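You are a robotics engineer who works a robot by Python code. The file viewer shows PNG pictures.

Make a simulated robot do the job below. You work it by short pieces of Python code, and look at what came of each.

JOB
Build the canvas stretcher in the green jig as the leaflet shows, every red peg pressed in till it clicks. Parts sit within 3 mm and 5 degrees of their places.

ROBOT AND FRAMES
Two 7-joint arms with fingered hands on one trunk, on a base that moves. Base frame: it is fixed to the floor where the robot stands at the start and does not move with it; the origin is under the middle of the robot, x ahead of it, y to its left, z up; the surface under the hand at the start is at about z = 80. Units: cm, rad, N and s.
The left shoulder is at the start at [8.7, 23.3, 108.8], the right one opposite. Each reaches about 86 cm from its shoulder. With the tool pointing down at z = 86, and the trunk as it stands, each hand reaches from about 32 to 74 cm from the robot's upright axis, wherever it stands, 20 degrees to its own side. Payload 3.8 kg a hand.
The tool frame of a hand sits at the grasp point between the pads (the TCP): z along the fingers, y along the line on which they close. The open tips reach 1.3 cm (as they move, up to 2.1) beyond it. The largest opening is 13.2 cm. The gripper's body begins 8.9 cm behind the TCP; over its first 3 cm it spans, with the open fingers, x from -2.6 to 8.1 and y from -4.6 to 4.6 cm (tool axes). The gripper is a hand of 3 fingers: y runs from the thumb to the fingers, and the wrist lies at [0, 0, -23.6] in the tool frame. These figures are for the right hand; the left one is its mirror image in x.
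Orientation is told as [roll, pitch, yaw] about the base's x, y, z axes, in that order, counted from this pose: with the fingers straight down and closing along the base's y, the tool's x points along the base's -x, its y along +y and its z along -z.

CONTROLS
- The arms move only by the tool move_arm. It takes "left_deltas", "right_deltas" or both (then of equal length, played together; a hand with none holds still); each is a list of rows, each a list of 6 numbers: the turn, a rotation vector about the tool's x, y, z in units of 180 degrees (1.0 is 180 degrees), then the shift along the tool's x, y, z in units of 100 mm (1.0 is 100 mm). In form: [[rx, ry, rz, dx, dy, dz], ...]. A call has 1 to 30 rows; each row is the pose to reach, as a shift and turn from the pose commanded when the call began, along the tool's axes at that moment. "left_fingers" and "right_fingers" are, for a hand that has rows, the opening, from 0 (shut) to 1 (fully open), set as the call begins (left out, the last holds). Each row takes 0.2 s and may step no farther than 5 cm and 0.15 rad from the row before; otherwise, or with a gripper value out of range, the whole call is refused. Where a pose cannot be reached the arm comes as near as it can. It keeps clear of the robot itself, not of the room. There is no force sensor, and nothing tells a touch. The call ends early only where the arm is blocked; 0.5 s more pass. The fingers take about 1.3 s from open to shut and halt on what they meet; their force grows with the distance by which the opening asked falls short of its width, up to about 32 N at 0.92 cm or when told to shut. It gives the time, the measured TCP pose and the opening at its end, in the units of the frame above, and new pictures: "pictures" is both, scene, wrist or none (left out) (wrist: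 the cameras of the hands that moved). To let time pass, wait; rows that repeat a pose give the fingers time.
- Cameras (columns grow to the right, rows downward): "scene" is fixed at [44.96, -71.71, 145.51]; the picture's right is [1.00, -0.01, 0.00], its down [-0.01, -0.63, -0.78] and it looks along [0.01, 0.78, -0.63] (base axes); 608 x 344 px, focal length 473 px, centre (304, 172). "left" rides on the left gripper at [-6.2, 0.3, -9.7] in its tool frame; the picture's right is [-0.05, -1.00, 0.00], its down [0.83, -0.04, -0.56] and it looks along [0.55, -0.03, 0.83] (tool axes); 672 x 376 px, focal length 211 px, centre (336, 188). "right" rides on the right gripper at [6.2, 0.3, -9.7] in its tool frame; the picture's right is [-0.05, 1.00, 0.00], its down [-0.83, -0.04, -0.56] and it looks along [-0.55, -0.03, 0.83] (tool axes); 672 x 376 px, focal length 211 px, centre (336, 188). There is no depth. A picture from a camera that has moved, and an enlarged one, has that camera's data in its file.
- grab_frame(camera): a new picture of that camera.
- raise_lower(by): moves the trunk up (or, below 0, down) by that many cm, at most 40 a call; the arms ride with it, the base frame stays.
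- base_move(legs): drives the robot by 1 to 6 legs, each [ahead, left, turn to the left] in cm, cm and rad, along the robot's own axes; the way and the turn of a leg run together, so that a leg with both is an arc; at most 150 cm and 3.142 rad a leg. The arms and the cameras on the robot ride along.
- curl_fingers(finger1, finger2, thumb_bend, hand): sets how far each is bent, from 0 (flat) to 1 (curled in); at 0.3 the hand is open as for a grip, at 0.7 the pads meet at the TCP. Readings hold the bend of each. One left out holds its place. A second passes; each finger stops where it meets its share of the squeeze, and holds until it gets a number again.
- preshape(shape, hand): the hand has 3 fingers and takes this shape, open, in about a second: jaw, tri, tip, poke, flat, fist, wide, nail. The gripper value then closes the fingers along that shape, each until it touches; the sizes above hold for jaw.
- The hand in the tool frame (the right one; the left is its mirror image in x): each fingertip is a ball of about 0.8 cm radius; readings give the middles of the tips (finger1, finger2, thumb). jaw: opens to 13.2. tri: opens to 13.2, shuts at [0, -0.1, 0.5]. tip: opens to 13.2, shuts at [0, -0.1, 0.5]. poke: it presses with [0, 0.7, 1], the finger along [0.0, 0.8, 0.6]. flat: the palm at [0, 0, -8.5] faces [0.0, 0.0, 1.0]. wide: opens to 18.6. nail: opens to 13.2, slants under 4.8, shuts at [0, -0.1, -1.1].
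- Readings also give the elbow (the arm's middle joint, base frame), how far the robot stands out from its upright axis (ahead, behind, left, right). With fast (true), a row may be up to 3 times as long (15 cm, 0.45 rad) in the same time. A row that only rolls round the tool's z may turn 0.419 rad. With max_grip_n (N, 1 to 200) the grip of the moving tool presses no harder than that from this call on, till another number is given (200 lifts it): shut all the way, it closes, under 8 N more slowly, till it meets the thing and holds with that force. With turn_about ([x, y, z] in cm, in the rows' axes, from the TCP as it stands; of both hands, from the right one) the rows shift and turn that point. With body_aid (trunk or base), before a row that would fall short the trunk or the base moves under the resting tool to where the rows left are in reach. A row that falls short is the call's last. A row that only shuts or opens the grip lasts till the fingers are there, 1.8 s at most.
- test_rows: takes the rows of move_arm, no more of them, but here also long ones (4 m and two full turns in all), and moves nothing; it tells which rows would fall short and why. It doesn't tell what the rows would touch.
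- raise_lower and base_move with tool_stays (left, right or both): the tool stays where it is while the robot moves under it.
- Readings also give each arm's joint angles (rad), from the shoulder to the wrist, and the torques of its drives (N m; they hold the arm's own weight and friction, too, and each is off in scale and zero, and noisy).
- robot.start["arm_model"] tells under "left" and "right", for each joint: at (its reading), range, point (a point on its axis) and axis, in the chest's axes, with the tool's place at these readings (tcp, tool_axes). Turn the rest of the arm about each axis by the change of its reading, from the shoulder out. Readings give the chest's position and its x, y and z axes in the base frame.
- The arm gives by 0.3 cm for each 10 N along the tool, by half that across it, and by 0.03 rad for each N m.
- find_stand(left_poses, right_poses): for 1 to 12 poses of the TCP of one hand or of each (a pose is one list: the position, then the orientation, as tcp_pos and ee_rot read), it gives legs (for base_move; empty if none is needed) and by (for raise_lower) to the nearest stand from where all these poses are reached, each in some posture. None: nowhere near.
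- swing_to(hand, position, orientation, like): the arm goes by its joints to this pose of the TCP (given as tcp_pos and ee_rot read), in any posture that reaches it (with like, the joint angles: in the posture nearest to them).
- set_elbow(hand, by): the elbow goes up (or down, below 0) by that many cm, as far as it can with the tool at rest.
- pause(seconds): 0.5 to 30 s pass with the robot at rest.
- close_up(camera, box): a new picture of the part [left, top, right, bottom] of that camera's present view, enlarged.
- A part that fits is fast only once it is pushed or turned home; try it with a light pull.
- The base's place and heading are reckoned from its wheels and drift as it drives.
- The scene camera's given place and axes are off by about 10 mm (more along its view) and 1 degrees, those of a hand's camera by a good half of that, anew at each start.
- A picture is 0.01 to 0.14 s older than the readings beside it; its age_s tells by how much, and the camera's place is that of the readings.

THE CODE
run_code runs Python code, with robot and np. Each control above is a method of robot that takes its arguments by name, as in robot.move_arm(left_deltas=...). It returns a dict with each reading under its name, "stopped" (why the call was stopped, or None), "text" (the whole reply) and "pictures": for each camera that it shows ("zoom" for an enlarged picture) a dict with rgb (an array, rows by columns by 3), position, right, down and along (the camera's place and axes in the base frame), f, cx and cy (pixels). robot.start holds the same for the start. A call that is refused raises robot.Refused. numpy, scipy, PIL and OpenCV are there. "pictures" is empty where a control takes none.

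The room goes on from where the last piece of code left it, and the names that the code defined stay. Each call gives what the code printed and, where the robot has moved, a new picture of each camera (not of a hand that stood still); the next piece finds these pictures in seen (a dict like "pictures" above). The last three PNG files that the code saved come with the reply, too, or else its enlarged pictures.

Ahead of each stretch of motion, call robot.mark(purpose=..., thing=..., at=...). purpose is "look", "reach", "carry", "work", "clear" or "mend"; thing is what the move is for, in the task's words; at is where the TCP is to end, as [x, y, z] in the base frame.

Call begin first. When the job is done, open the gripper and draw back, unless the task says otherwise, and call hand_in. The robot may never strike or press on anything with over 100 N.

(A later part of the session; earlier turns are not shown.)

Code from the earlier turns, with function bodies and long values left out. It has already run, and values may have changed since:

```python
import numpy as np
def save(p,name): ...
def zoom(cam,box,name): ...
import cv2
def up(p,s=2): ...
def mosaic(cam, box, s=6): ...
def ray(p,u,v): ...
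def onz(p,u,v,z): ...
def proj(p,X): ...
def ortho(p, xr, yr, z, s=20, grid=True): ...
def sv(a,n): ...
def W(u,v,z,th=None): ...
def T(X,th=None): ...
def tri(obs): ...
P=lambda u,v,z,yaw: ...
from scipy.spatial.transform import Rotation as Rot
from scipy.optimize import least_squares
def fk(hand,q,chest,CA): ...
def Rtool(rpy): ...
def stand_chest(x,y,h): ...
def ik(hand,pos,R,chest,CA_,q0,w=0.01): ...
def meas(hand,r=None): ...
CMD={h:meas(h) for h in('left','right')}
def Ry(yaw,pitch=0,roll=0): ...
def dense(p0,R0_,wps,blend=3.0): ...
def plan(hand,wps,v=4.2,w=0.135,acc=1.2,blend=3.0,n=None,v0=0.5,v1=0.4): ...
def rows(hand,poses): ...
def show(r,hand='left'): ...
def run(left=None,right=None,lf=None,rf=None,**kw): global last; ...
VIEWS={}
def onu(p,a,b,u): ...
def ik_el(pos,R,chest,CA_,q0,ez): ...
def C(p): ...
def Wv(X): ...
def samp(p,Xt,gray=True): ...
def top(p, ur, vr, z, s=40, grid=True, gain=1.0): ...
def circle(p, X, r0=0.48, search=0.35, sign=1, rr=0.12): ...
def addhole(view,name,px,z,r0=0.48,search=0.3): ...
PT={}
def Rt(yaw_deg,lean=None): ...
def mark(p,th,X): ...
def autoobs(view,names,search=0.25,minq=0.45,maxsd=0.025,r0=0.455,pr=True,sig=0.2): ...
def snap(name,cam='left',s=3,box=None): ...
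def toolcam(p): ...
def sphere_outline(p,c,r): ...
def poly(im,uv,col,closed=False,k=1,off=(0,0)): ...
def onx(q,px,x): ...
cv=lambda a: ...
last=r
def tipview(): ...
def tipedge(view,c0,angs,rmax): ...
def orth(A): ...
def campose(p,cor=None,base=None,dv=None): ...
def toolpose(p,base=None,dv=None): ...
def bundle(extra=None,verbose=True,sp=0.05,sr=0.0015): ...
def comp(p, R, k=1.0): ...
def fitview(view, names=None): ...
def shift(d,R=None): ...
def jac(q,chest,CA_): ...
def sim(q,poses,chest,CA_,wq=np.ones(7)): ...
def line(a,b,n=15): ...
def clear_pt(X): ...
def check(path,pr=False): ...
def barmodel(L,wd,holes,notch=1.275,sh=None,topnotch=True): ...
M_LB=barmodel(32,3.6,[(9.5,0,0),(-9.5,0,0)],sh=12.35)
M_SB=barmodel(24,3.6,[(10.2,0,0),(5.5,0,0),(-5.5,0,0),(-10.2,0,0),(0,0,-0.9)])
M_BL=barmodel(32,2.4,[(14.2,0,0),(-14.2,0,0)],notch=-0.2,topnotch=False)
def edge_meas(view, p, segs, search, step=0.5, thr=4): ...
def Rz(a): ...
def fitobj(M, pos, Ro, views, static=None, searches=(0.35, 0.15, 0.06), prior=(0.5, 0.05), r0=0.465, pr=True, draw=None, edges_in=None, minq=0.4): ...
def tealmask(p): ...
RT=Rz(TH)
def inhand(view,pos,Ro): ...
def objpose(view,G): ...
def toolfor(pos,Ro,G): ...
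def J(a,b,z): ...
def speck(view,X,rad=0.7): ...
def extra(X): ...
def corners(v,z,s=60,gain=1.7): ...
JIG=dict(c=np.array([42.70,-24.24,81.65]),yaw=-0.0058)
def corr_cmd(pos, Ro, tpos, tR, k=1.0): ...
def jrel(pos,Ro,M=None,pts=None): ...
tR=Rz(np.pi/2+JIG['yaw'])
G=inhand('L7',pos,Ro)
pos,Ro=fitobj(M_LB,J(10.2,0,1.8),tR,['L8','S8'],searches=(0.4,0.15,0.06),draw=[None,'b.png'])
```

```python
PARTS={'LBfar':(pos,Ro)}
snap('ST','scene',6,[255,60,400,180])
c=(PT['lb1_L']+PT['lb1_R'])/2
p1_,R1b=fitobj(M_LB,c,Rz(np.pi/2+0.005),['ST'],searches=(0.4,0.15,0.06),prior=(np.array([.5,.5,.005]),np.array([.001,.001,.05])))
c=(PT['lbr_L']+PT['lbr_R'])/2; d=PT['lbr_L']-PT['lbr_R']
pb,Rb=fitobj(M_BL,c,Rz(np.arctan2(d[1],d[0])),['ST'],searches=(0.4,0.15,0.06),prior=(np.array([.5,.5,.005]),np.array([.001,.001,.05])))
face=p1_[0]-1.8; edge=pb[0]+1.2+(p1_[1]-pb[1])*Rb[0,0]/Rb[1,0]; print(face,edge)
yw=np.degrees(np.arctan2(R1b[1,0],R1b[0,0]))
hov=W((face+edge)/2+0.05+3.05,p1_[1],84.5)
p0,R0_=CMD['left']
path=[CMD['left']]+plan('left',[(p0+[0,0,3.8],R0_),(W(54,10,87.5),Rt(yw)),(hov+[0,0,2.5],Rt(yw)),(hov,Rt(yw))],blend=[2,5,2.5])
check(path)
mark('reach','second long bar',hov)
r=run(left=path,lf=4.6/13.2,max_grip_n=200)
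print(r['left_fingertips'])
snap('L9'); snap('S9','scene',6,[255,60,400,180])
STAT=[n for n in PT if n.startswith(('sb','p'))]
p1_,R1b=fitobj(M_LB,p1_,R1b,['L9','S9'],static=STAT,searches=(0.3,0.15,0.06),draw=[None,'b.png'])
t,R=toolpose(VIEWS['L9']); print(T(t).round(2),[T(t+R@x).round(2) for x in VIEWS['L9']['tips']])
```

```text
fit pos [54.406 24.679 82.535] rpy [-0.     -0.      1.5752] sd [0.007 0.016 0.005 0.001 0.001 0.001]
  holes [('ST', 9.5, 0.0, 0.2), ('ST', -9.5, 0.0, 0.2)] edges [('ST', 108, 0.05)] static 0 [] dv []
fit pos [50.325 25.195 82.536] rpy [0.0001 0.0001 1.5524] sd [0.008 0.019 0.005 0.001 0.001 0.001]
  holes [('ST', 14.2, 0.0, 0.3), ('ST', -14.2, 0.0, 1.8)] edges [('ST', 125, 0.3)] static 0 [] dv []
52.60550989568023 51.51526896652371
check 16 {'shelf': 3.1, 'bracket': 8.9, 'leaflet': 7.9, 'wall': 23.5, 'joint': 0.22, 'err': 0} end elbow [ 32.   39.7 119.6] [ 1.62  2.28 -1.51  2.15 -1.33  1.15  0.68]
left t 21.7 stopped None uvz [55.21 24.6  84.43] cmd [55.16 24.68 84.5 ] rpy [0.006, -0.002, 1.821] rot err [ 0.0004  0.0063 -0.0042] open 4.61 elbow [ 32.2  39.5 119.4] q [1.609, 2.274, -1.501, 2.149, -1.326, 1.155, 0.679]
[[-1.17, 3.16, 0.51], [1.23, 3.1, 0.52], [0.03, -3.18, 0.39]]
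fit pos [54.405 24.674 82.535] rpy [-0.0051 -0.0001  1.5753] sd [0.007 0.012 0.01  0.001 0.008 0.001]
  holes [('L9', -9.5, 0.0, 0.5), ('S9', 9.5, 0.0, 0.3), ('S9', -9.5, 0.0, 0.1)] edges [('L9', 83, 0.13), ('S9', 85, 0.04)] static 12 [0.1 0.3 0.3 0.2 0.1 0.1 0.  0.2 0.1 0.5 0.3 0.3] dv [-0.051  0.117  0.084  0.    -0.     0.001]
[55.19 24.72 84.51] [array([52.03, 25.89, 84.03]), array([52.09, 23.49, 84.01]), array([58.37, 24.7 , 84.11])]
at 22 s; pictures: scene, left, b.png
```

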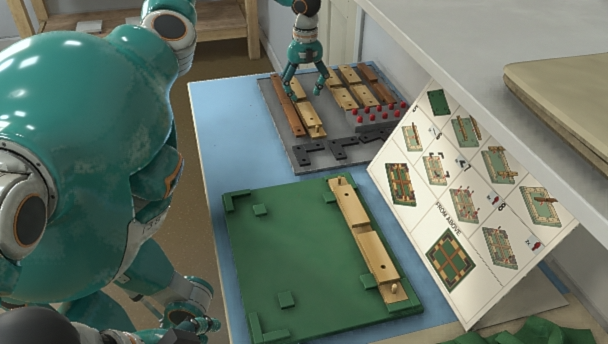

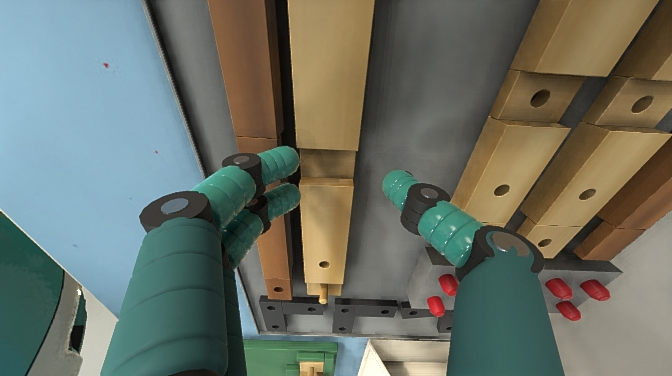

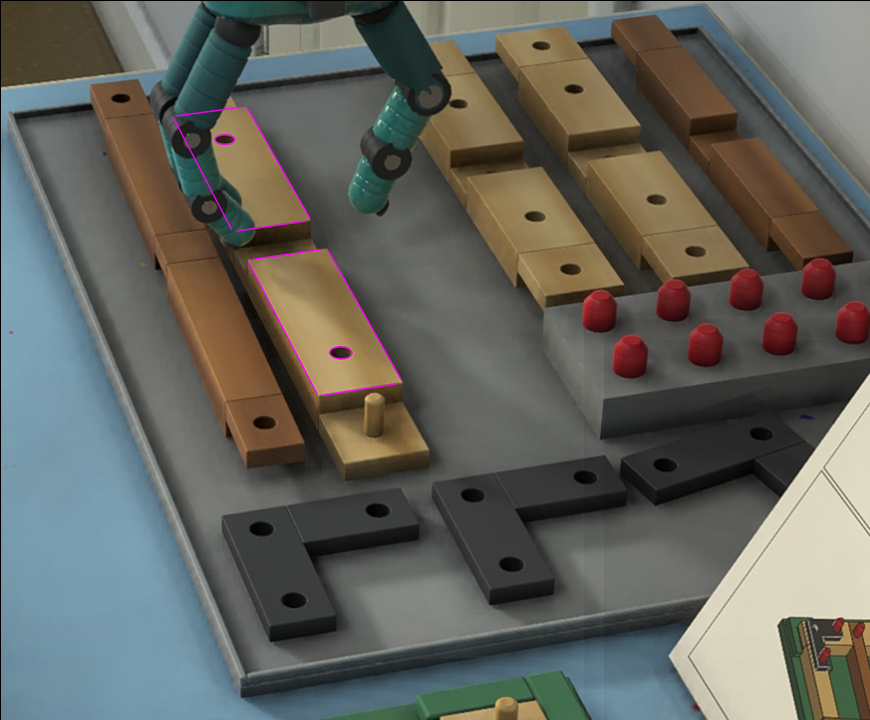

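```python
mark('work','second long bar',shift((1.85,0,-0.94))[0])
path=[shift(d) for d in[(0,0,-0.45),(0.02,0,-0.82),(0.04,0,-0.93),(0.35,0,-0.95),(0.9,0,-0.95),(1.5,0,-0.95),(1.85,0,-0.95)]]
r=run(left=path)
print(r['left_fingertips'])
snap('L10'); snap('S10','scene',6,[255,60,400,180])
p1_,R1b=fitobj(M_LB,p1_+[1.7,0,0],R1b,['L10','S10'],static=STAT,searches=(0.8,0.4,0.15,0.06),draw=[None,'b.png'])
t,R=toolpose(VIEWS['L10']); print(T(t).round(2),[T(t+R@x).round(2) for x in VIEWS['L10']['tips']])
```

```text
left t 23.5 stopped None uvz [56.99 24.55 83.64] cmd [57.01 24.68 83.55] rpy [0.004, -0.002, 1.822] rot err [ 0.0009  0.0044 -0.0032] open 4.74 elbow [ 34.   39.2 119.3] q [1.595, 2.218, -1.501, 2.084, -1.326, 1.143, 0.67]
[[-1.23, 3.17, 0.53], [1.18, 3.29, 0.53], [0.03, -3.18, 0.39]]
fit pos [55.664 24.588 82.53 ] rpy [-0.0039  0.0002  1.5759] sd [0.009 0.012 0.014 0.001 0.008 0.001]
  holes [('L10', -9.5, 0.0, 0.4), ('S10', -9.5, 0.0, 0.5)] edges [('L10', 79, 0.17), ('S10', 87, 0.07)] static 12 [0.2 0.3 0.2 0.1 0.1 0.2 0.4 0.1 0.2 0.1 0.4 0.4] dv [-0.041  0.133  0.087 -0.    -0.     0.002]
[56.98 24.69 83.73] [array([53.8 , 25.92, 83.21]), array([53.69, 23.51, 83.21]), array([60.16, 24.67, 83.32])]
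at 24 s; pictures: scene, left, b.png
```

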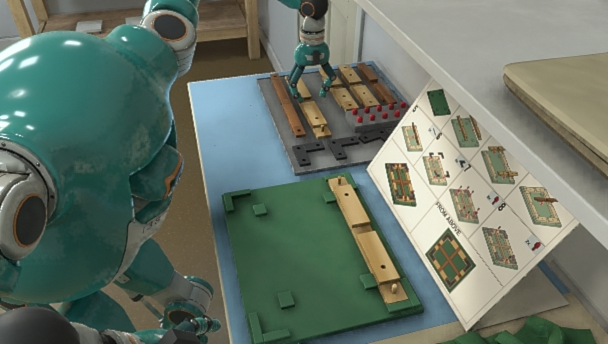

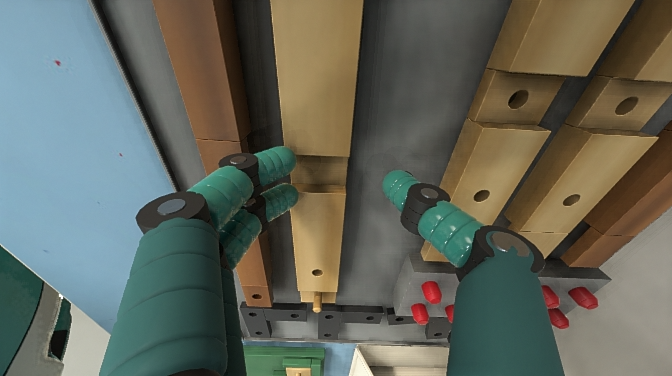

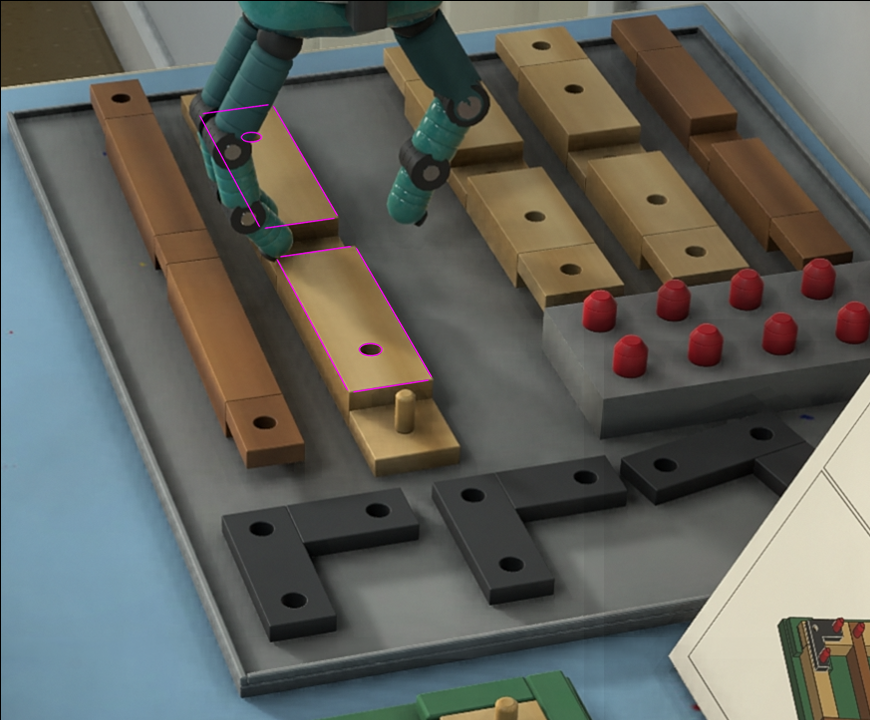

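```python
Rc=CMD['left'][1]
P_=lambda u,v,z:(W(u,v,z),Rc)
mark('reach','second long bar',W(56.15,27.6,82.42))
path=[P_(57.4,24.68,83.55),P_(57.3,24.9,83.95),P_(56.8,25.9,84.15),P_(56.3,27.1,84.1),P_(56.16,27.55,83.8),P_(56.15,27.6,83.2),P_(56.15,27.6,82.65),P_(56.15,27.6,82.42)]
r=run(left=path); print(r['left_fingertips'])
r=run(left=[CMD['left']],lf=0); print(r['left_fingertips'])
snap('L11'); snap('S11','scene',6,[255,60,400,180])
p1_,R1b=fitobj(M_LB,p1_+[0.45,0,0],R1b,['L11','S11'],static=STAT,searches=(0.6,0.3,0.15,0.06),draw=[None,'b.png'])
G=inhand('L11',p1_,R1b); print(G[0].round(3),Rot.from_matrix(G[1]).as_euler('xyz').round(4))
```

```text
left t 25.4 stopped None uvz [56.14 27.6  82.41] cmd [56.15 27.6  82.42] rpy [0.0, -0.001, 1.825] rot err [ 0.001   0.0003 -0.0002] open 4.64 elbow [ 32.6  39.8 119.2] q [1.602, 2.267, -1.597, 2.072, -1.335, 1.08, 0.585]
[[-1.2, 3.15, 0.49], [1.2, 3.12, 0.53], [0.03, -3.18, 0.39]]
left t 26.7 stopped None uvz [56.15 27.6  82.4 ] cmd [56.15 27.6  82.42] rpy [0.0, -0.001, 1.825] rot err [ 0.001   0.0003 -0.0002] open 3.23 elbow [ 32.6  39.8 119.2] q [1.602, 2.267, -1.597, 2.072, -1.337, 1.08, 0.585]
[[-1.18, 2.23, 0.42], [1.2, 2.23, 0.49], [-0.01, -2.37, 0.33]]
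fit pos [56.253 24.621 82.597] rpy [-0.009  -0.0028  1.5657] sd [0.007 0.008 0.009 0.001 0.007 0.001]
  holes [('L11', 9.5, 0.0, 4.6), ('L11', -9.5, 0.0, 0.3), ('S11', 9.5, 0.0, 0.6), ('S11', -9.5, 0.0, 0.6)] edges [('L11', 86, 0.17), ('S11', 89, 0.1)] static 10 [0.4 0.5 0.7 0.2 0.1 0.8 0.8 0.7 0.2 0.4] dv [-0.017 -0.006  0.033  0.    -0.001 -0.002]
[ 2.972 -0.11  -0.167] [ 3.1339  0.0016 -3.1339]
at 27 s; pictures: scene, left, b.png
```

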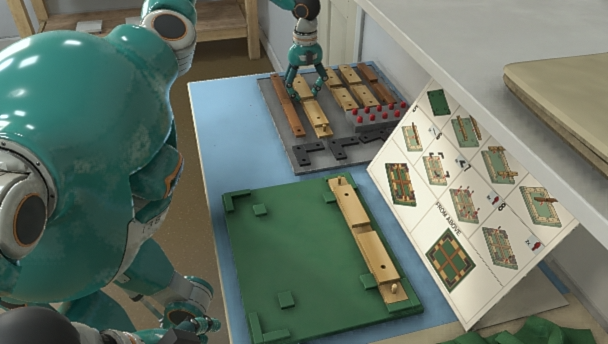

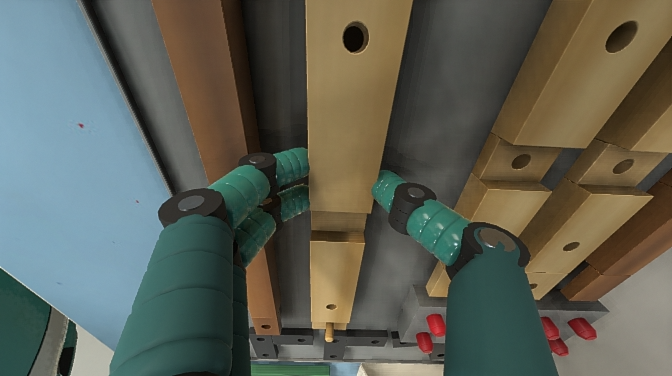

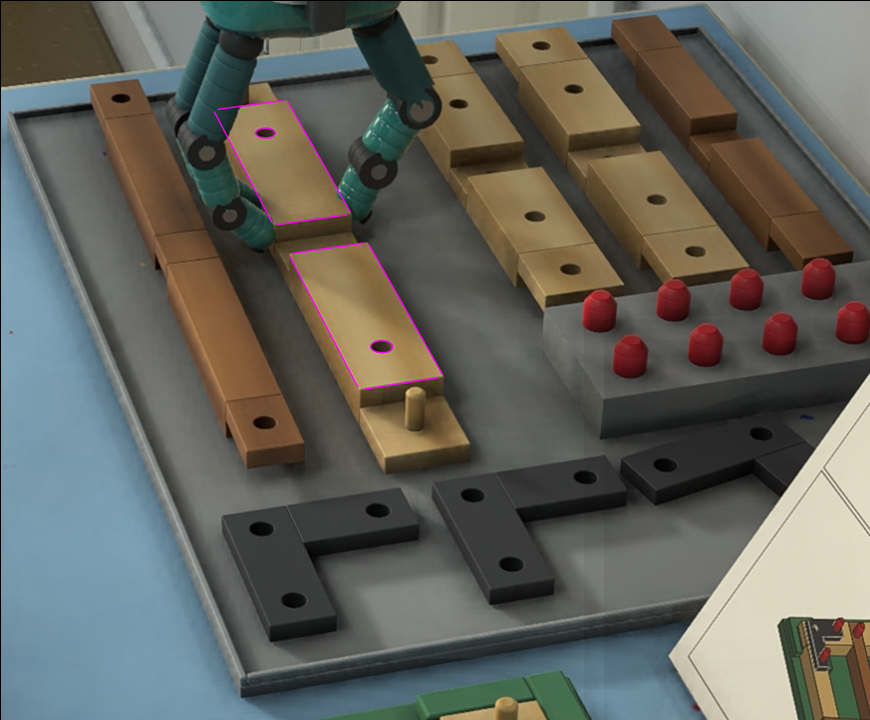

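```python
p1,R1_=toolfor(J(-10.22,-0.02,1.8+1.6),tR,G)
p0,R0_=CMD['left']
path=plan('left',[(p0+[0,0,5.5],R0_),(W(51,2,88.2),R1_),(W(42,-15,88.2),R1_),(p1+[0,0,2.2],R1_),(p1,R1_)],blend=[3,8,6,1.5])
check(path); print(robot.test_rows(left_deltas=rows('left',path))['text'])
mark('carry','second long bar',p1)
r=run(left=path)
snap('L12'); snap('S12','scene',6,[210,170,330,344])
pos,Ro=fitobj(M_LB,*objpose('L12',G),['L12','S12'],draw=[None,'b.png'],searches=(0.6,0.3,0.15,0.06))
G=inhand('L12',pos,Ro); print(G[0].round(3),Rot.from_matrix(G[1]).as_euler('xyz').round(4)); jrel(pos,Ro,pts=[(16,0,-1.8),(-16,0,-1.8)])
```

```text
check 18 {'shelf': 2.8, 'bracket': 8.5, 'leaflet': 12.9, 'wall': 23.1, 'joint': 0.14, 'err': 0} end elbow [ 53.8  -0.1 109.8] [ 2.02  0.65 -1.32  2.21 -1.53  1.52  2.46]
every row is in reach
left fingertips at the last pose, as now bent (base frame): [[34.2, -12.0, 84.2], [34.8, -14.3, 84.2], [39.0, -12.0, 84.4]]
left t 30.7 stopped None uvz [ 32.3  -21.24  84.61] cmd [ 32.36 -21.23  84.88] rpy [0.005, -0.002, 1.824] rot err [ 0.0041 -0.0017  0.0013] open 3.23 elbow [ 53.7  -0.5 109.9] q [2.035, 0.651, -1.333, 2.201, -1.525, 1.51, 2.461]
fit pos [ 32.294 -25.387  86.141] rpy [-0.0108  0.0021  1.5643] sd [0.021 0.158 0.177 0.004 0.009 0.001]
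  holes [('L12', 9.5, 0.0, 0.5), ('L12', -9.5, 0.0, 0.4), ('S12', 9.5, 0.0, 4.9), ('S12', -9.5, 0.0, 6.3)] edges [('L12', 85, 0.14), ('S12', 80, 0.33)] static 0 [] dv [ 0.174 -1.148  1.358 -0.024 -0.    -0.003]
[ 2.994 -0.108 -0.111] [ 3.1203  0.019  -3.1346]
in jig: centre [-10.399  -1.208   4.491] rpy [-0.0108  0.0021  1.5701] [-10.37  14.79   2.66] [-10.39 -17.21   2.72]
at 31 s; pictures: scene, left, b.png
```

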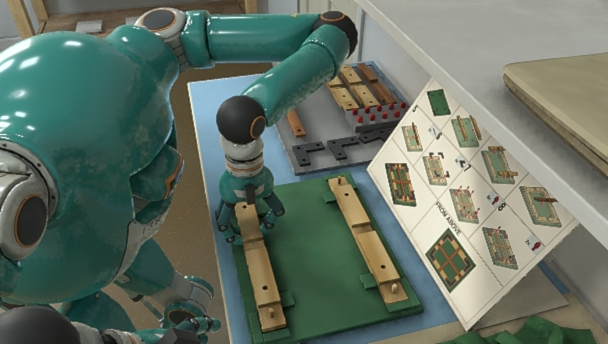

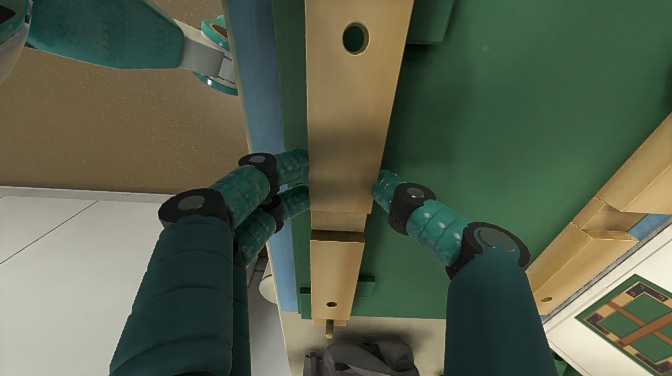

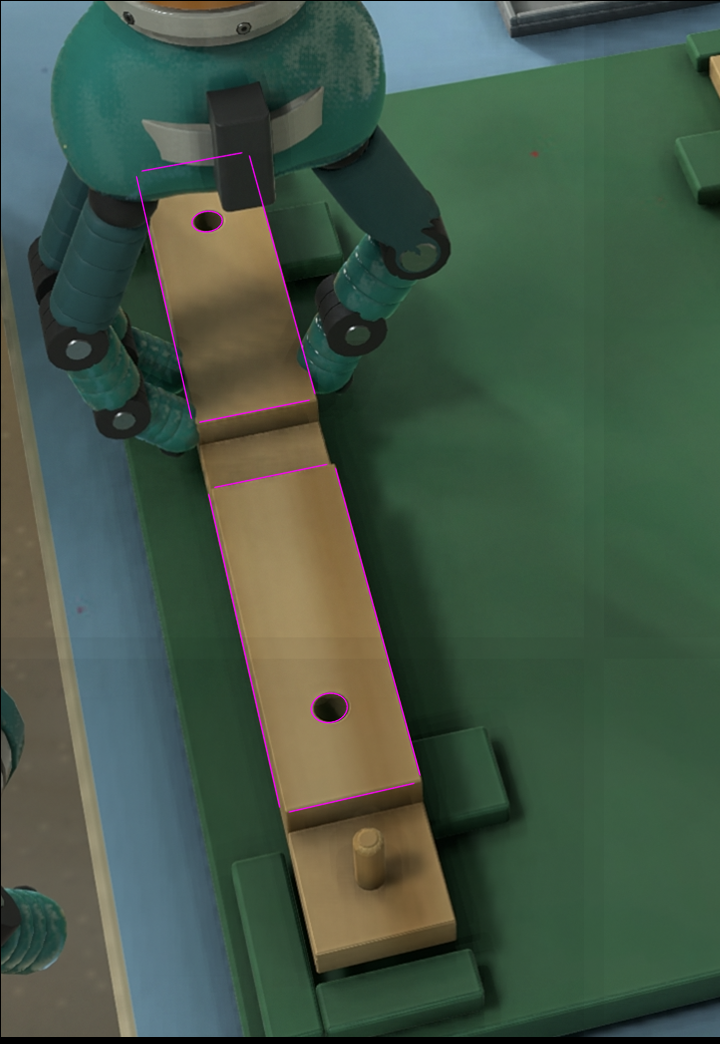

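```python
import inspect
def fitobj(M,pos,Ro,views,static=None,searches=(0.35,0.15,0.06),prior=(0.5,0.05),r0=0.465,pr=True,draw=None,edges_in=None,minq=0.4,dvs=(.07,.0015)):
    pos=np.array(pos,float); pos0=pos.copy(); Ro0=Ro.copy(); hv=[v for v in views if VIEWS[v]['cam']!='scene']
    for srch in searches:
        HM=[];EM=[];SM=[]
        for v in views:
            p=C(v); H,Wd=p['rgb'].shape[:2]
            def hole(X,rr0):
                uv=proj(p,Wv(X))
                if (Wv(X)-p['position'])@p['along']<2 or not(20<uv[0]<Wd-20 and 20<uv[1]<H-20): return
                c,r,q,sd=circle(p,X,rr0,max(srch,0.12),rr=0.04)
                if q>minq and sd<0.022 and abs(r-rr0)<0.035: return proj(p,Wv(c))
            for h in M['holes']:
                uv=hole(pos+Ro@h,r0)
                if uv is not None: HM.append((v,h,uv))
            if v in hv:
                for n in (static or []):
                    uv=hole(PT[n],0.465)
                    if uv is not None: SM.append((v,PT[n],uv))
            if len(M['edges']) and (edges_in is None or v in edges_in):
                em=edge_meas(v,p,pos+M['edges']@Ro.T,srch)
                if em: EM.append((v,np.array([M['edges'][s][0]*(1-t)+M['edges'][s][1]*t for s,t,_,_ in em]),np.array([e[2] for e in em]),np.array([e[3] for e in em])))
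        def f(x,parts=False,k=1.5):
            P=pos0+x[:3]; R=Rot.from_rotvec(x[3:6]).as_matrix()@Ro0; cam={}
            for v in views: cam[v]=campose(VIEWS[v],dv=x[6+6*hv.index(v):][:6] if v in hv else None)
            def pj(v,X):
                o,A=cam[v]; Y=(Wv(X)-o)@A; p=VIEWS[v]
                return np.stack([p['cx']+p['f']*Y[...,0]/Y[...,2],p['cy']+p['f']*Y[...,1]/Y[...,2]],-1)
            a=[(pj(v,P+R@h)-uv)/(0.6 if v in hv else 0.3) for v,h,uv in HM]
            b=[((pj(v,P+X@R.T)-uv)*nn).sum(1)/1.5 for v,X,uv,nn in EM]
            c=[(pj(v,X)-uv)/0.6 for v,X,uv in SM]
            if parts: return a,b,c
            rob=lambda e,k:np.sign(e)*k*np.sqrt(np.log1p((e/k)**2))
            return np.concatenate([rob(e,3*k) for e in a+c]+[rob(e,k*0.4) for e in b]+[x[:3]/prior[0],x[3:6]/prior[1]]+[x[6+6*i:][:6]/([dvs[0]]*3+[dvs[1]]*3) for i in range(len(hv))])
        x=np.concatenate([pos-pos0,Rot.from_matrix(Ro@Ro0.T).as_rotvec()]+[VIEWS[v].get('dv',np.zeros(6)) for v in hv])
        for k in ((15,4,1.5) if srch>0.2 else (3,1.5)):
            s=least_squares(f,x,kwargs=dict(k=k),x_scale=np.tile([.1]*3+[.005]*3,1+len(hv))); x=s.x
        pos=pos0+x[:3]; Ro=Rot.from_rotvec(x[3:6]).as_matrix()@Ro0
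        for i,v in enumerate(hv): VIEWS[v]['dv']=x[6+6*i:][:6].copy()
    if pr:
        a,b,c=f(x,True); sd=np.sqrt(np.diag(np.linalg.inv(s.jac.T@s.jac)))
        print('fit pos',pos.round(3),'rpy',Rot.from_matrix(Ro).as_euler('xyz').round(4),'sd',sd[:6].round(3))
        print('  holes',[(v,float(h[0]),float(h[1]),float(np.hypot(*e).round(1))) for (v,h,_),e in zip(HM,a)],'edges',[(m[0],len(e),float(np.median(abs(e)).round(2))) for m,e in zip(EM,b)],'static',len(c),np.round([np.hypot(*e) for e in c],1),'dv',x[6:].round(3))
    for v,nm in zip(views,draw or []):
        if not nm: continue
        p=C(v); im=p['rgb'].copy()
        for a_,b_ in pos+M['edges']@Ro.T:
            X=Wv(a_+(b_-a_)*np.linspace(0,1,20)[:,None]); X=X[(X-p['position'])@p['along']>2]
            if len(X)>1: poly(im,proj(p,X),(255,0,255))
        t=np.linspace(0,2*np.pi,30)
        for h in M['holes']:
            X=Wv(pos+(h+r0*np.stack([np.cos(t),np.sin(t),0*t],1))@Ro.T)
            if ((X-p['position'])@p['along']).min()>2: poly(im,proj(p,X),(255,0,255))
        if im.shape[1]>1900: im=im[:,300:1800]
        sv(np.ascontiguousarray(im),nm)
    return pos,Ro
pf,Rf=fitobj(M_LB,*PARTS['LBfar'],['SJ2' if False else snap('S12b','scene',6,[300,160,440,330]) and 'S12b'],searches=(0.15,0.06),prior=(np.array([.5,.5,.005]),np.array([.001,.001,.05])))
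PARTS['LBfar']=(pf,Rf); jrel(pf,Rf,pts=[(14.2,0,0),(-14.2,0,0)])
PT['F_L']=pf+Rf@[9.5,0,0]; PT['F_R']=pf+Rf@[-9.5,0,0]
VIEWS['L12']['dv']=np.zeros(6)
pos,Ro=fitobj(M_LB,*objpose('L12',G),['L12','S12'],static=['F_L','F_R'],draw=['a.png','b.png'],searches=(0.3,0.15,0.06))
G=inhand('L12',pos,Ro); print(G[0].round(3),Rot.from_matrix(G[1]).as_euler('xyz').round(4)); jrel(pos,Ro,pts=[(16,0,-1.8),(-16,0,-1.8)])
```

```text
fit pos [ 52.857 -24.352  83.434] rpy [0.0011 0.0001 1.562 ] sd [0.005 0.008 0.005 0.001 0.001 0.001]
  holes [('S12b', 9.5, 0.0, 0.5), ('S12b', -9.5, 0.0, 0.3)] edges [('S12b', 107, 0.12)] static 0 [] dv []
in jig: centre [10.158 -0.054  1.784] rpy [0.0011 0.0001 1.5678] [10.2  14.15  1.78] [ 10.11 -14.25   1.79]
fit pos [ 32.486 -24.236  84.836] rpy [-0.0052 -0.0221  1.5668] sd [0.005 0.018 0.02  0.001 0.009 0.001]
  holes [('L12', 9.5, 0.0, 0.3), ('L12', -9.5, 0.0, 0.6), ('S12', 9.5, 0.0, 0.4), ('S12', -9.5, 0.0, 0.1)] edges [('L12', 85, 0.16), ('S12', 53, 0.1)] static 1 [0.7] dv [ 0.065  0.012  0.114  0.     0.001 -0.001]
[ 2.991 -0.112 -0.119] [ 3.1308  0.0199 -3.135 ]
in jig: centre [-10.214  -0.056   3.186] rpy [-0.0052 -0.0221  1.5726] [-10.23  15.98   1.74] [-10.18 -16.01   1.03]
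at 31 s; pictures: a.png, b.png
```

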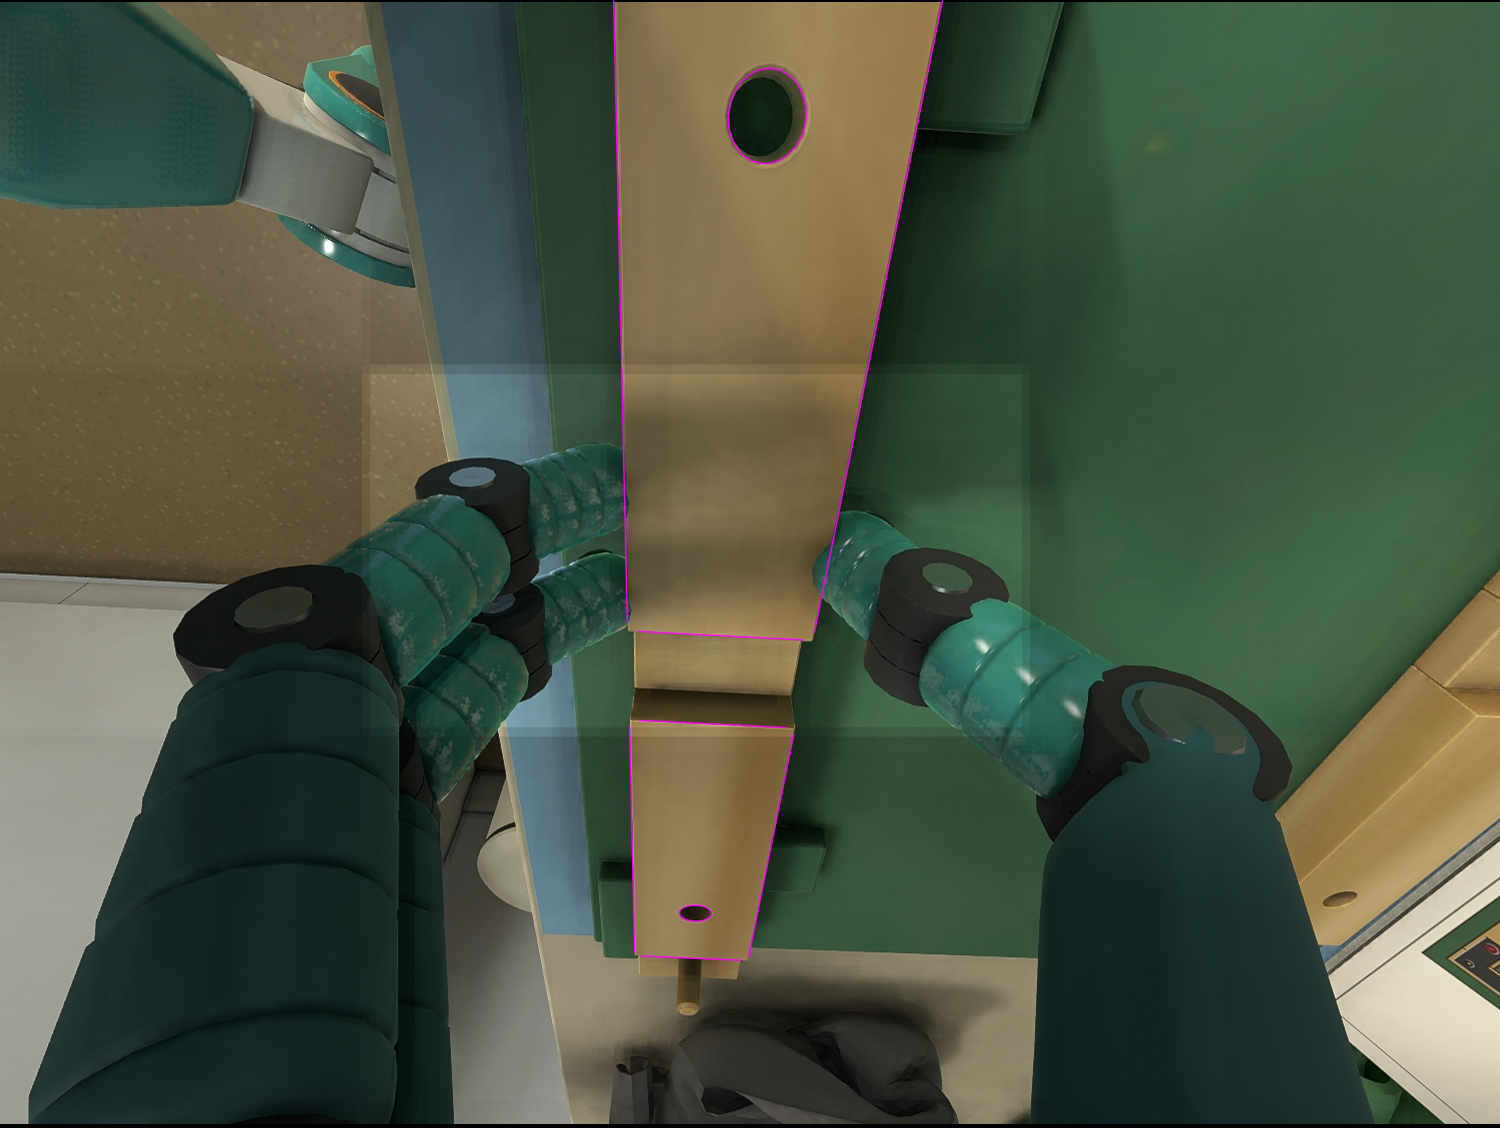

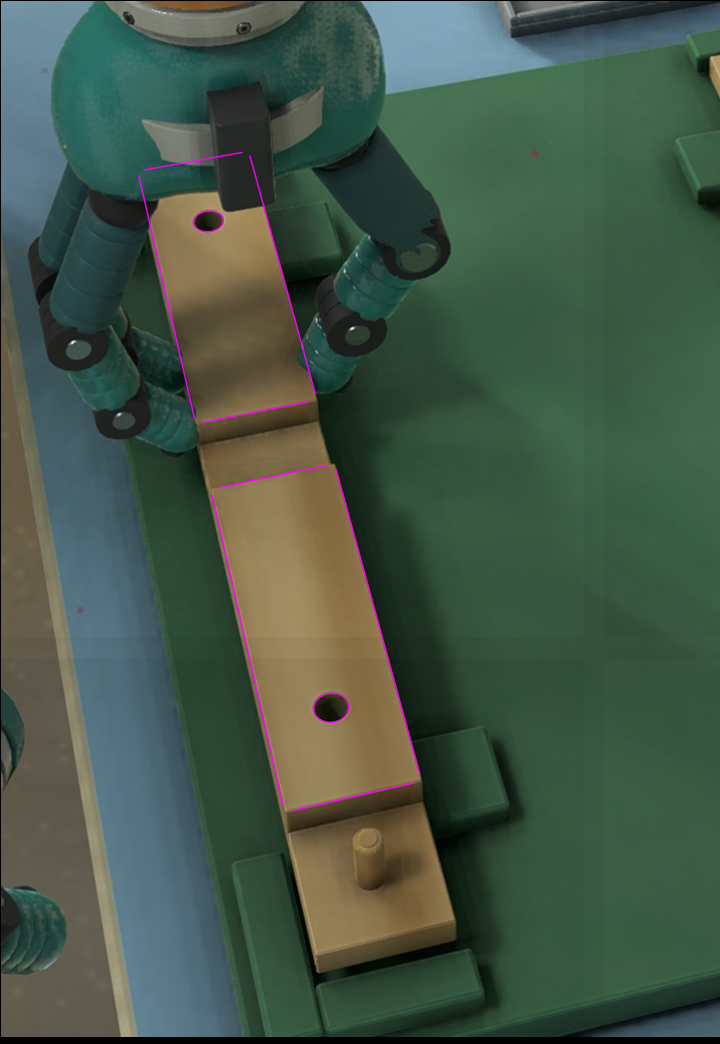

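```python
r=run(left=plan('left',[shift((-0.03,0.01,-1.42))],v=0.6,acc=0.3))
snap('L13'); snap('S13','scene',6,[210,170,330,344])
pos,Ro=fitobj(M_LB,J(-10.2,0,1.8),tR,['L13','S13'],static=['F_L','F_R'],searches=(0.4,0.15,0.06),draw=[None,'b.png'])
jrel(pos,Ro,pts=[(14.2,0,-1.8),(-14.2,0,-1.8)]); PARTS['LBnear']=(pos,Ro)
```

```text
left t 31.6 stopped None uvz [ 32.39 -21.16  83.32] cmd [ 32.33 -21.22  83.46] rpy [0.005, 0.0, 1.824] rot err [ 0.0022 -0.0022  0.0013] open 3.23 elbow [ 53.8  -0.3 109. ] q [2.011, 0.646, -1.358, 2.204, -1.566, 1.497, 2.463]
fit pos [ 32.522 -24.177  83.502] rpy [-0.0142 -0.004   1.5657] sd [0.005 0.018 0.02  0.001 0.01  0.   ]
  holes [('L13', 9.5, 0.0, 1.6), ('L13', -9.5, 0.0, 0.5), ('S13', 9.5, 0.0, 0.2), ('S13', -9.5, 0.0, 0.0)] edges [('L13', 84, 0.15), ('S13', 63, 0.09)] static 1 [0.6] dv [ 0.023 -0.016  0.019  0.     0.001 -0.001]
in jig: centre [-10.178   0.004   1.852] rpy [-0.0142 -0.004   1.5715] [-10.16  14.21   0.11] [-10.14 -14.19  -0.01]
at 32 s; pictures: scene, left, b.png
```

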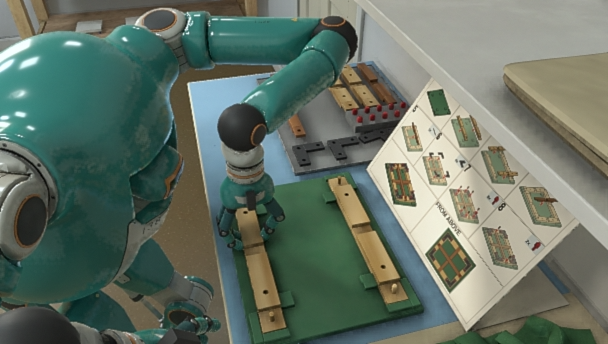

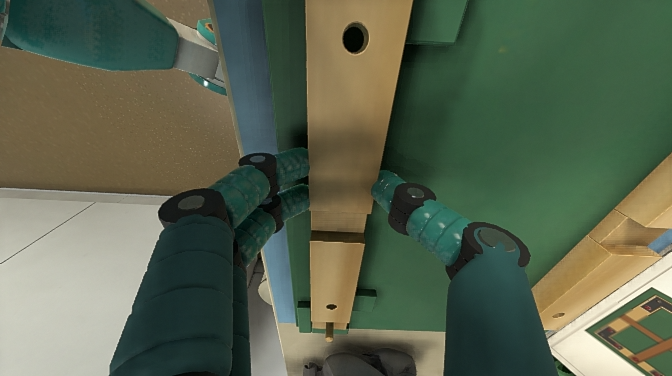

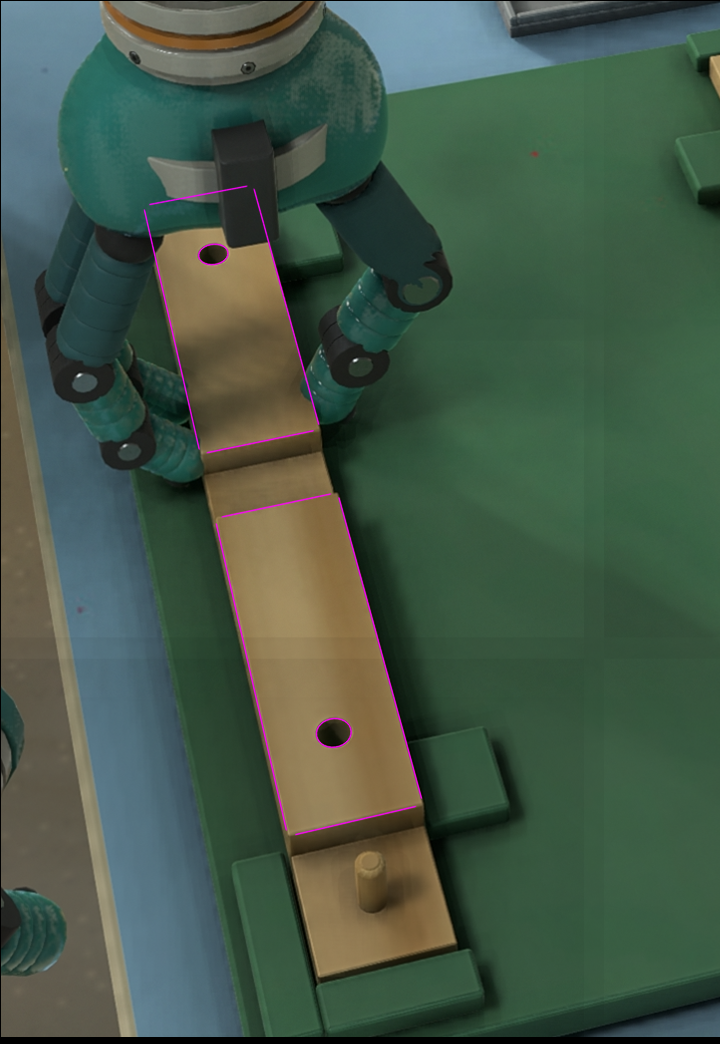

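```python
c=(PT['sb1_LL']+PT['sb1_RR'])/2; d=PT['sb1_LL']-PT['sb1_RR']; yw=np.degrees(np.arctan2(d[1],d[0])); print(c,yw)
hov=W(c[0]-0.15,c[1]+3.2,84.2)
p0,R0_=CMD['left']
path=[CMD['left']]+plan('left',[(p0+[0,0,4.3],R0_),(W(44,-10,88),Rt(yw)),(W(58,22,87.5),Rt(yw)),(hov+[0,0,2.5],Rt(yw)),(hov,Rt(yw))],blend=[2.5,6,6,2.5])
check(path)
mark('reach','first short bar',hov+[0,0,-1.75])
r=run(left=path,lf=4.3/13.2)
snap('L14'); snap('S14','scene',6,[255,60,400,180]); snap('SJ14','scene',6,[210,160,440,344])
FLAT=dict(prior=(np.array([.5,.5,.005]),np.array([.001,.001,.05])))
for k in('LBfar','LBnear'):
    p_,R_=PARTS[k]; p_=np.r_[p_[:2],83.44]; R_=Rz(np.arctan2(R_[1,0],R_[0,0]))
    PARTS[k]=fitobj(M_LB,p_,R_,['SJ14'],searches=(0.25,0.1,0.06),**FLAT); jrel(*PARTS[k],pts=[(14.2,0,0),(-14.2,0,0)])
STAT=[n for n in PT if n.startswith(('sb2','p'))]
pos,Ro=fitobj(M_SB,c,Rz(np.radians(yw)),['L14','S14'],static=STAT,searches=(0.3,0.15,0.06),draw=[None,'b.png'])
def tips(view):
    t,R=toolpose(VIEWS[view]); print('tool',T(t).round(2),'tips',[T(t+R@x).round(2).tolist() for x in VIEWS[view]['tips']])
tips('L14')
```

```text
[65.94725986 29.15884809 82.53568389] 89.93428326482807
check 21 {'shelf': 2.8, 'bracket': 8.3, 'leaflet': 12.6, 'wall': 13.4, 'joint': 0.1, 'err': 0} end elbow [ 38.   38.1 117.3] [ 1.59  2.08 -1.54  1.6  -1.2   1.21  0.3 ]
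left t 36.9 stopped None uvz [65.9  32.35 84.07] cmd [65.8  32.36 84.2 ] rpy [0.0, -0.002, 1.823] rot err [0.0019 0.0005 0.0034] open 4.18 elbow [ 38.   38.3 117.3] q [1.532, 2.072, -1.489, 1.597, -1.194, 1.197, 0.304]
fit pos [ 52.856 -24.358  83.44 ] rpy [-0.0001  0.0001  1.5621] sd [0.005 0.008 0.005 0.001 0.001 0.001]
  holes [('SJ14', 9.5, 0.0, 0.3), ('SJ14', -9.5, 0.0, 0.2)] edges [('SJ14', 107, 0.08)] static 0 [] dv []
in jig: centre [10.156 -0.06   1.79 ] rpy [-0.0001  0.0001  1.5679] [10.2  14.14  1.79] [ 10.11 -14.26   1.79]
fit pos [ 32.529 -24.164  83.44 ] rpy [-0.     -0.      1.5668] sd [0.004 0.008 0.005 0.001 0.001 0.   ]
  holes [('SJ14', 9.5, 0.0, 0.3), ('SJ14', -9.5, 0.0, 0.3)] edges [('SJ14', 104, 0.1)] static 0 [] dv []
in jig: centre [-10.171   0.017   1.79 ] rpy [-0.     -0.      1.5726] [-10.2   14.22   1.79] [-10.15 -14.18   1.79]
fit pos [65.94  29.146 82.539] rpy [-0.006   0.0005  1.5696] sd [0.006 0.007 0.007 0.001 0.007 0.001]
  holes [('L14', 10.2, 0.0, 2.0), ('L14', 5.5, 0.0, 0.7), ('L14', -5.5, 0.0, 0.2), ('L14', -10.2, 0.0, 0.3), ('L14', 0.0, 0.0, 0.5), ('S14', 10.2, 0.0, 0.5), ('S14', 5.5, 0.0, 0.6), ('S14', -5.5, 0.0, 0.5), ('S14', -10.2, 0.0, 0.5)] edges [('L14', 94, 0.11), ('S14', 85, 0.06)] static 9 [0.4 0.3 0.6 0.3 0.6 0.3 0.7 0.7 0.4] dv [-0.076  0.001  0.059  0.001 -0.001 -0.001]
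tool [65.83 32.37 84.13] tips [[62.99, 33.53, 83.59], [62.89, 31.19, 83.62], [68.83, 32.35, 83.72]]
at 37 s; pictures: scene, left, b.png
```

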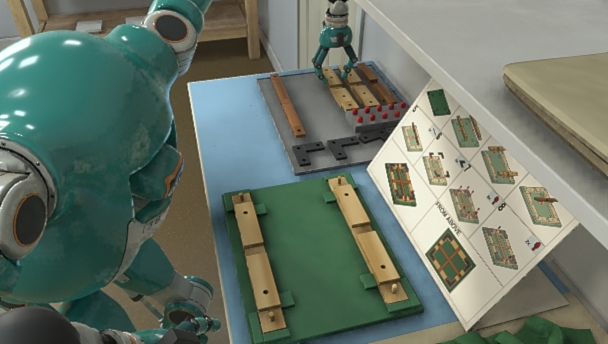

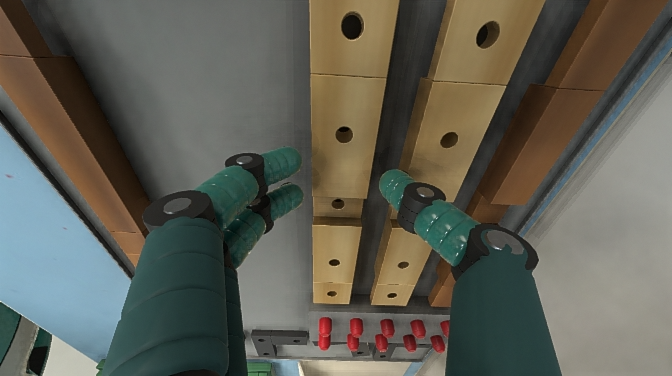

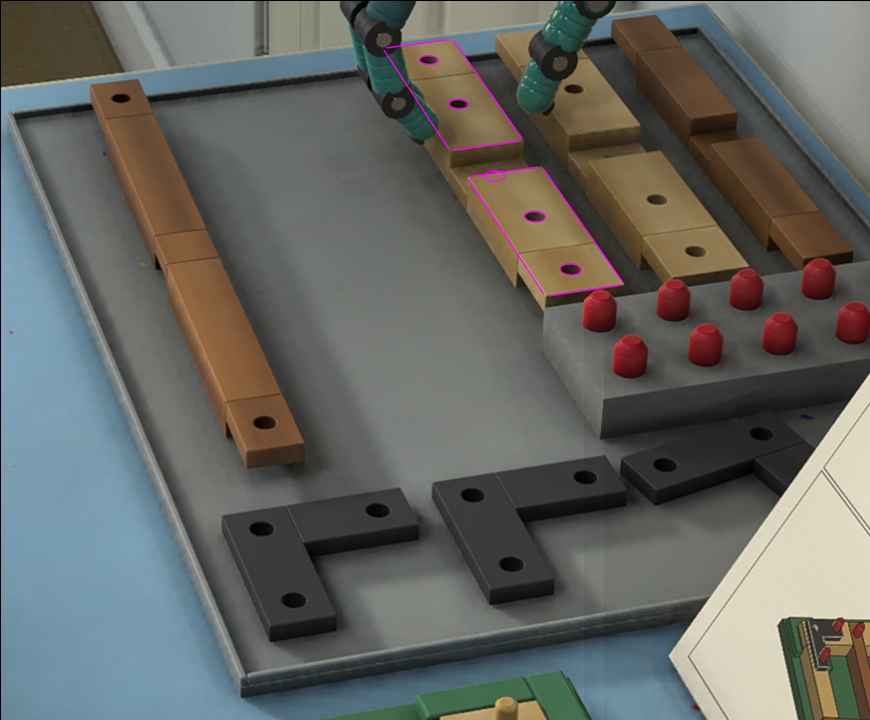

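```python
r=run(left=plan('left',[shift((0,0,-1.75))],acc=0.4,v=0.8))
r=run(left=[CMD['left']],lf=0); print(r['left_fingertips'])
snap('L15'); snap('S15','scene',6,[300,55,400,130])
pos,Ro=fitobj(M_SB,pos,Ro,['L15','S15'],static=STAT,searches=(0.4,0.15,0.06),draw=[None,'b.png'])
G=inhand('L15',pos,Ro); print(G[0].round(3),Rot.from_matrix(G[1]).as_euler('xyz').round(4))
# pins
def pinpos(k,s): p_,R_=PARTS[k]; return p_+R_@[14.2*s,0,0]
ims=[]
for k in('LBfar','LBnear'):
    for s in(1,-1):
        p=C('SJ14'); X=pinpos(k,s); uv=proj(p,Wv(X)); x0,y0=int(uv[0])-50,int(uv[1])-50
        im=cv2.resize(p['rgb'][y0:y0+100,x0:x0+100],None,fx=4,fy=4,interpolation=cv2.INTER_CUBIC); t=np.linspace(0,2*np.pi,30)
        for z,rr in((-0.9,0.4),(0.6,0.4),(0.8,0.27)): poly(im,proj(p,Wv(X+np.stack([rr*np.cos(t),rr*np.sin(t),z+0*t],1))),(255,0,255),k=4,off=(x0,y0))
        ims.append(im)
sv(np.hstack(ims),'a.png')
```

```text
left t 37.9 stopped None uvz [65.81 32.2  82.35] cmd [65.8  32.36 82.45] rpy [0.0, -0.004, 1.823] rot err [0.0039 0.001  0.0034] open 4.15 elbow [ 38.6  37.9 117.2] q [1.508, 2.053, -1.51, 1.599, -1.194, 1.148, 0.307]
left t 39.0 stopped None uvz [65.83 32.22 82.34] cmd [65.8  32.36 82.45] rpy [-0.001, -0.004, 1.825] rot err [0.0041 0.     0.0053] open 3.08 elbow [ 38.6  37.9 117.2] q [1.508, 2.053, -1.51, 1.599, -1.194, 1.148, 0.307]
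[[-1.17, 2.36, 0.47], [1.23, 2.43, 0.43], [0.0, -2.21, 0.34]]
fit pos [65.772 29.137 82.618] rpy [-0.0282 -0.0035  1.5798] sd [0.007 0.007 0.007 0.001 0.007 0.001]
  holes [('L15', 10.2, 0.0, 2.0), ('L15', 5.5, 0.0, 1.5), ('L15', -5.5, 0.0, 0.2), ('L15', -10.2, 0.0, 0.5), ('L15', 0.0, 0.0, 1.0), ('S15', 10.2, 0.0, 1.3), ('S15', 5.5, 0.0, 1.6), ('S15', -5.5, 0.0, 0.7), ('S15', -10.2, 0.0, 0.8)] edges [('L15', 87, 0.14), ('S15', 77, 0.2)] static 7 [ 1.   0.8  1.1  9.6 18.7  0.9  3.1] dv [-0.043  0.096  0.097 -0.001  0.001 -0.   ]
[ 3.182  0.048 -0.191] [ 3.1137 -0.0001  3.1363]
at 39 s; pictures: scene, left, b.png, a.png
```

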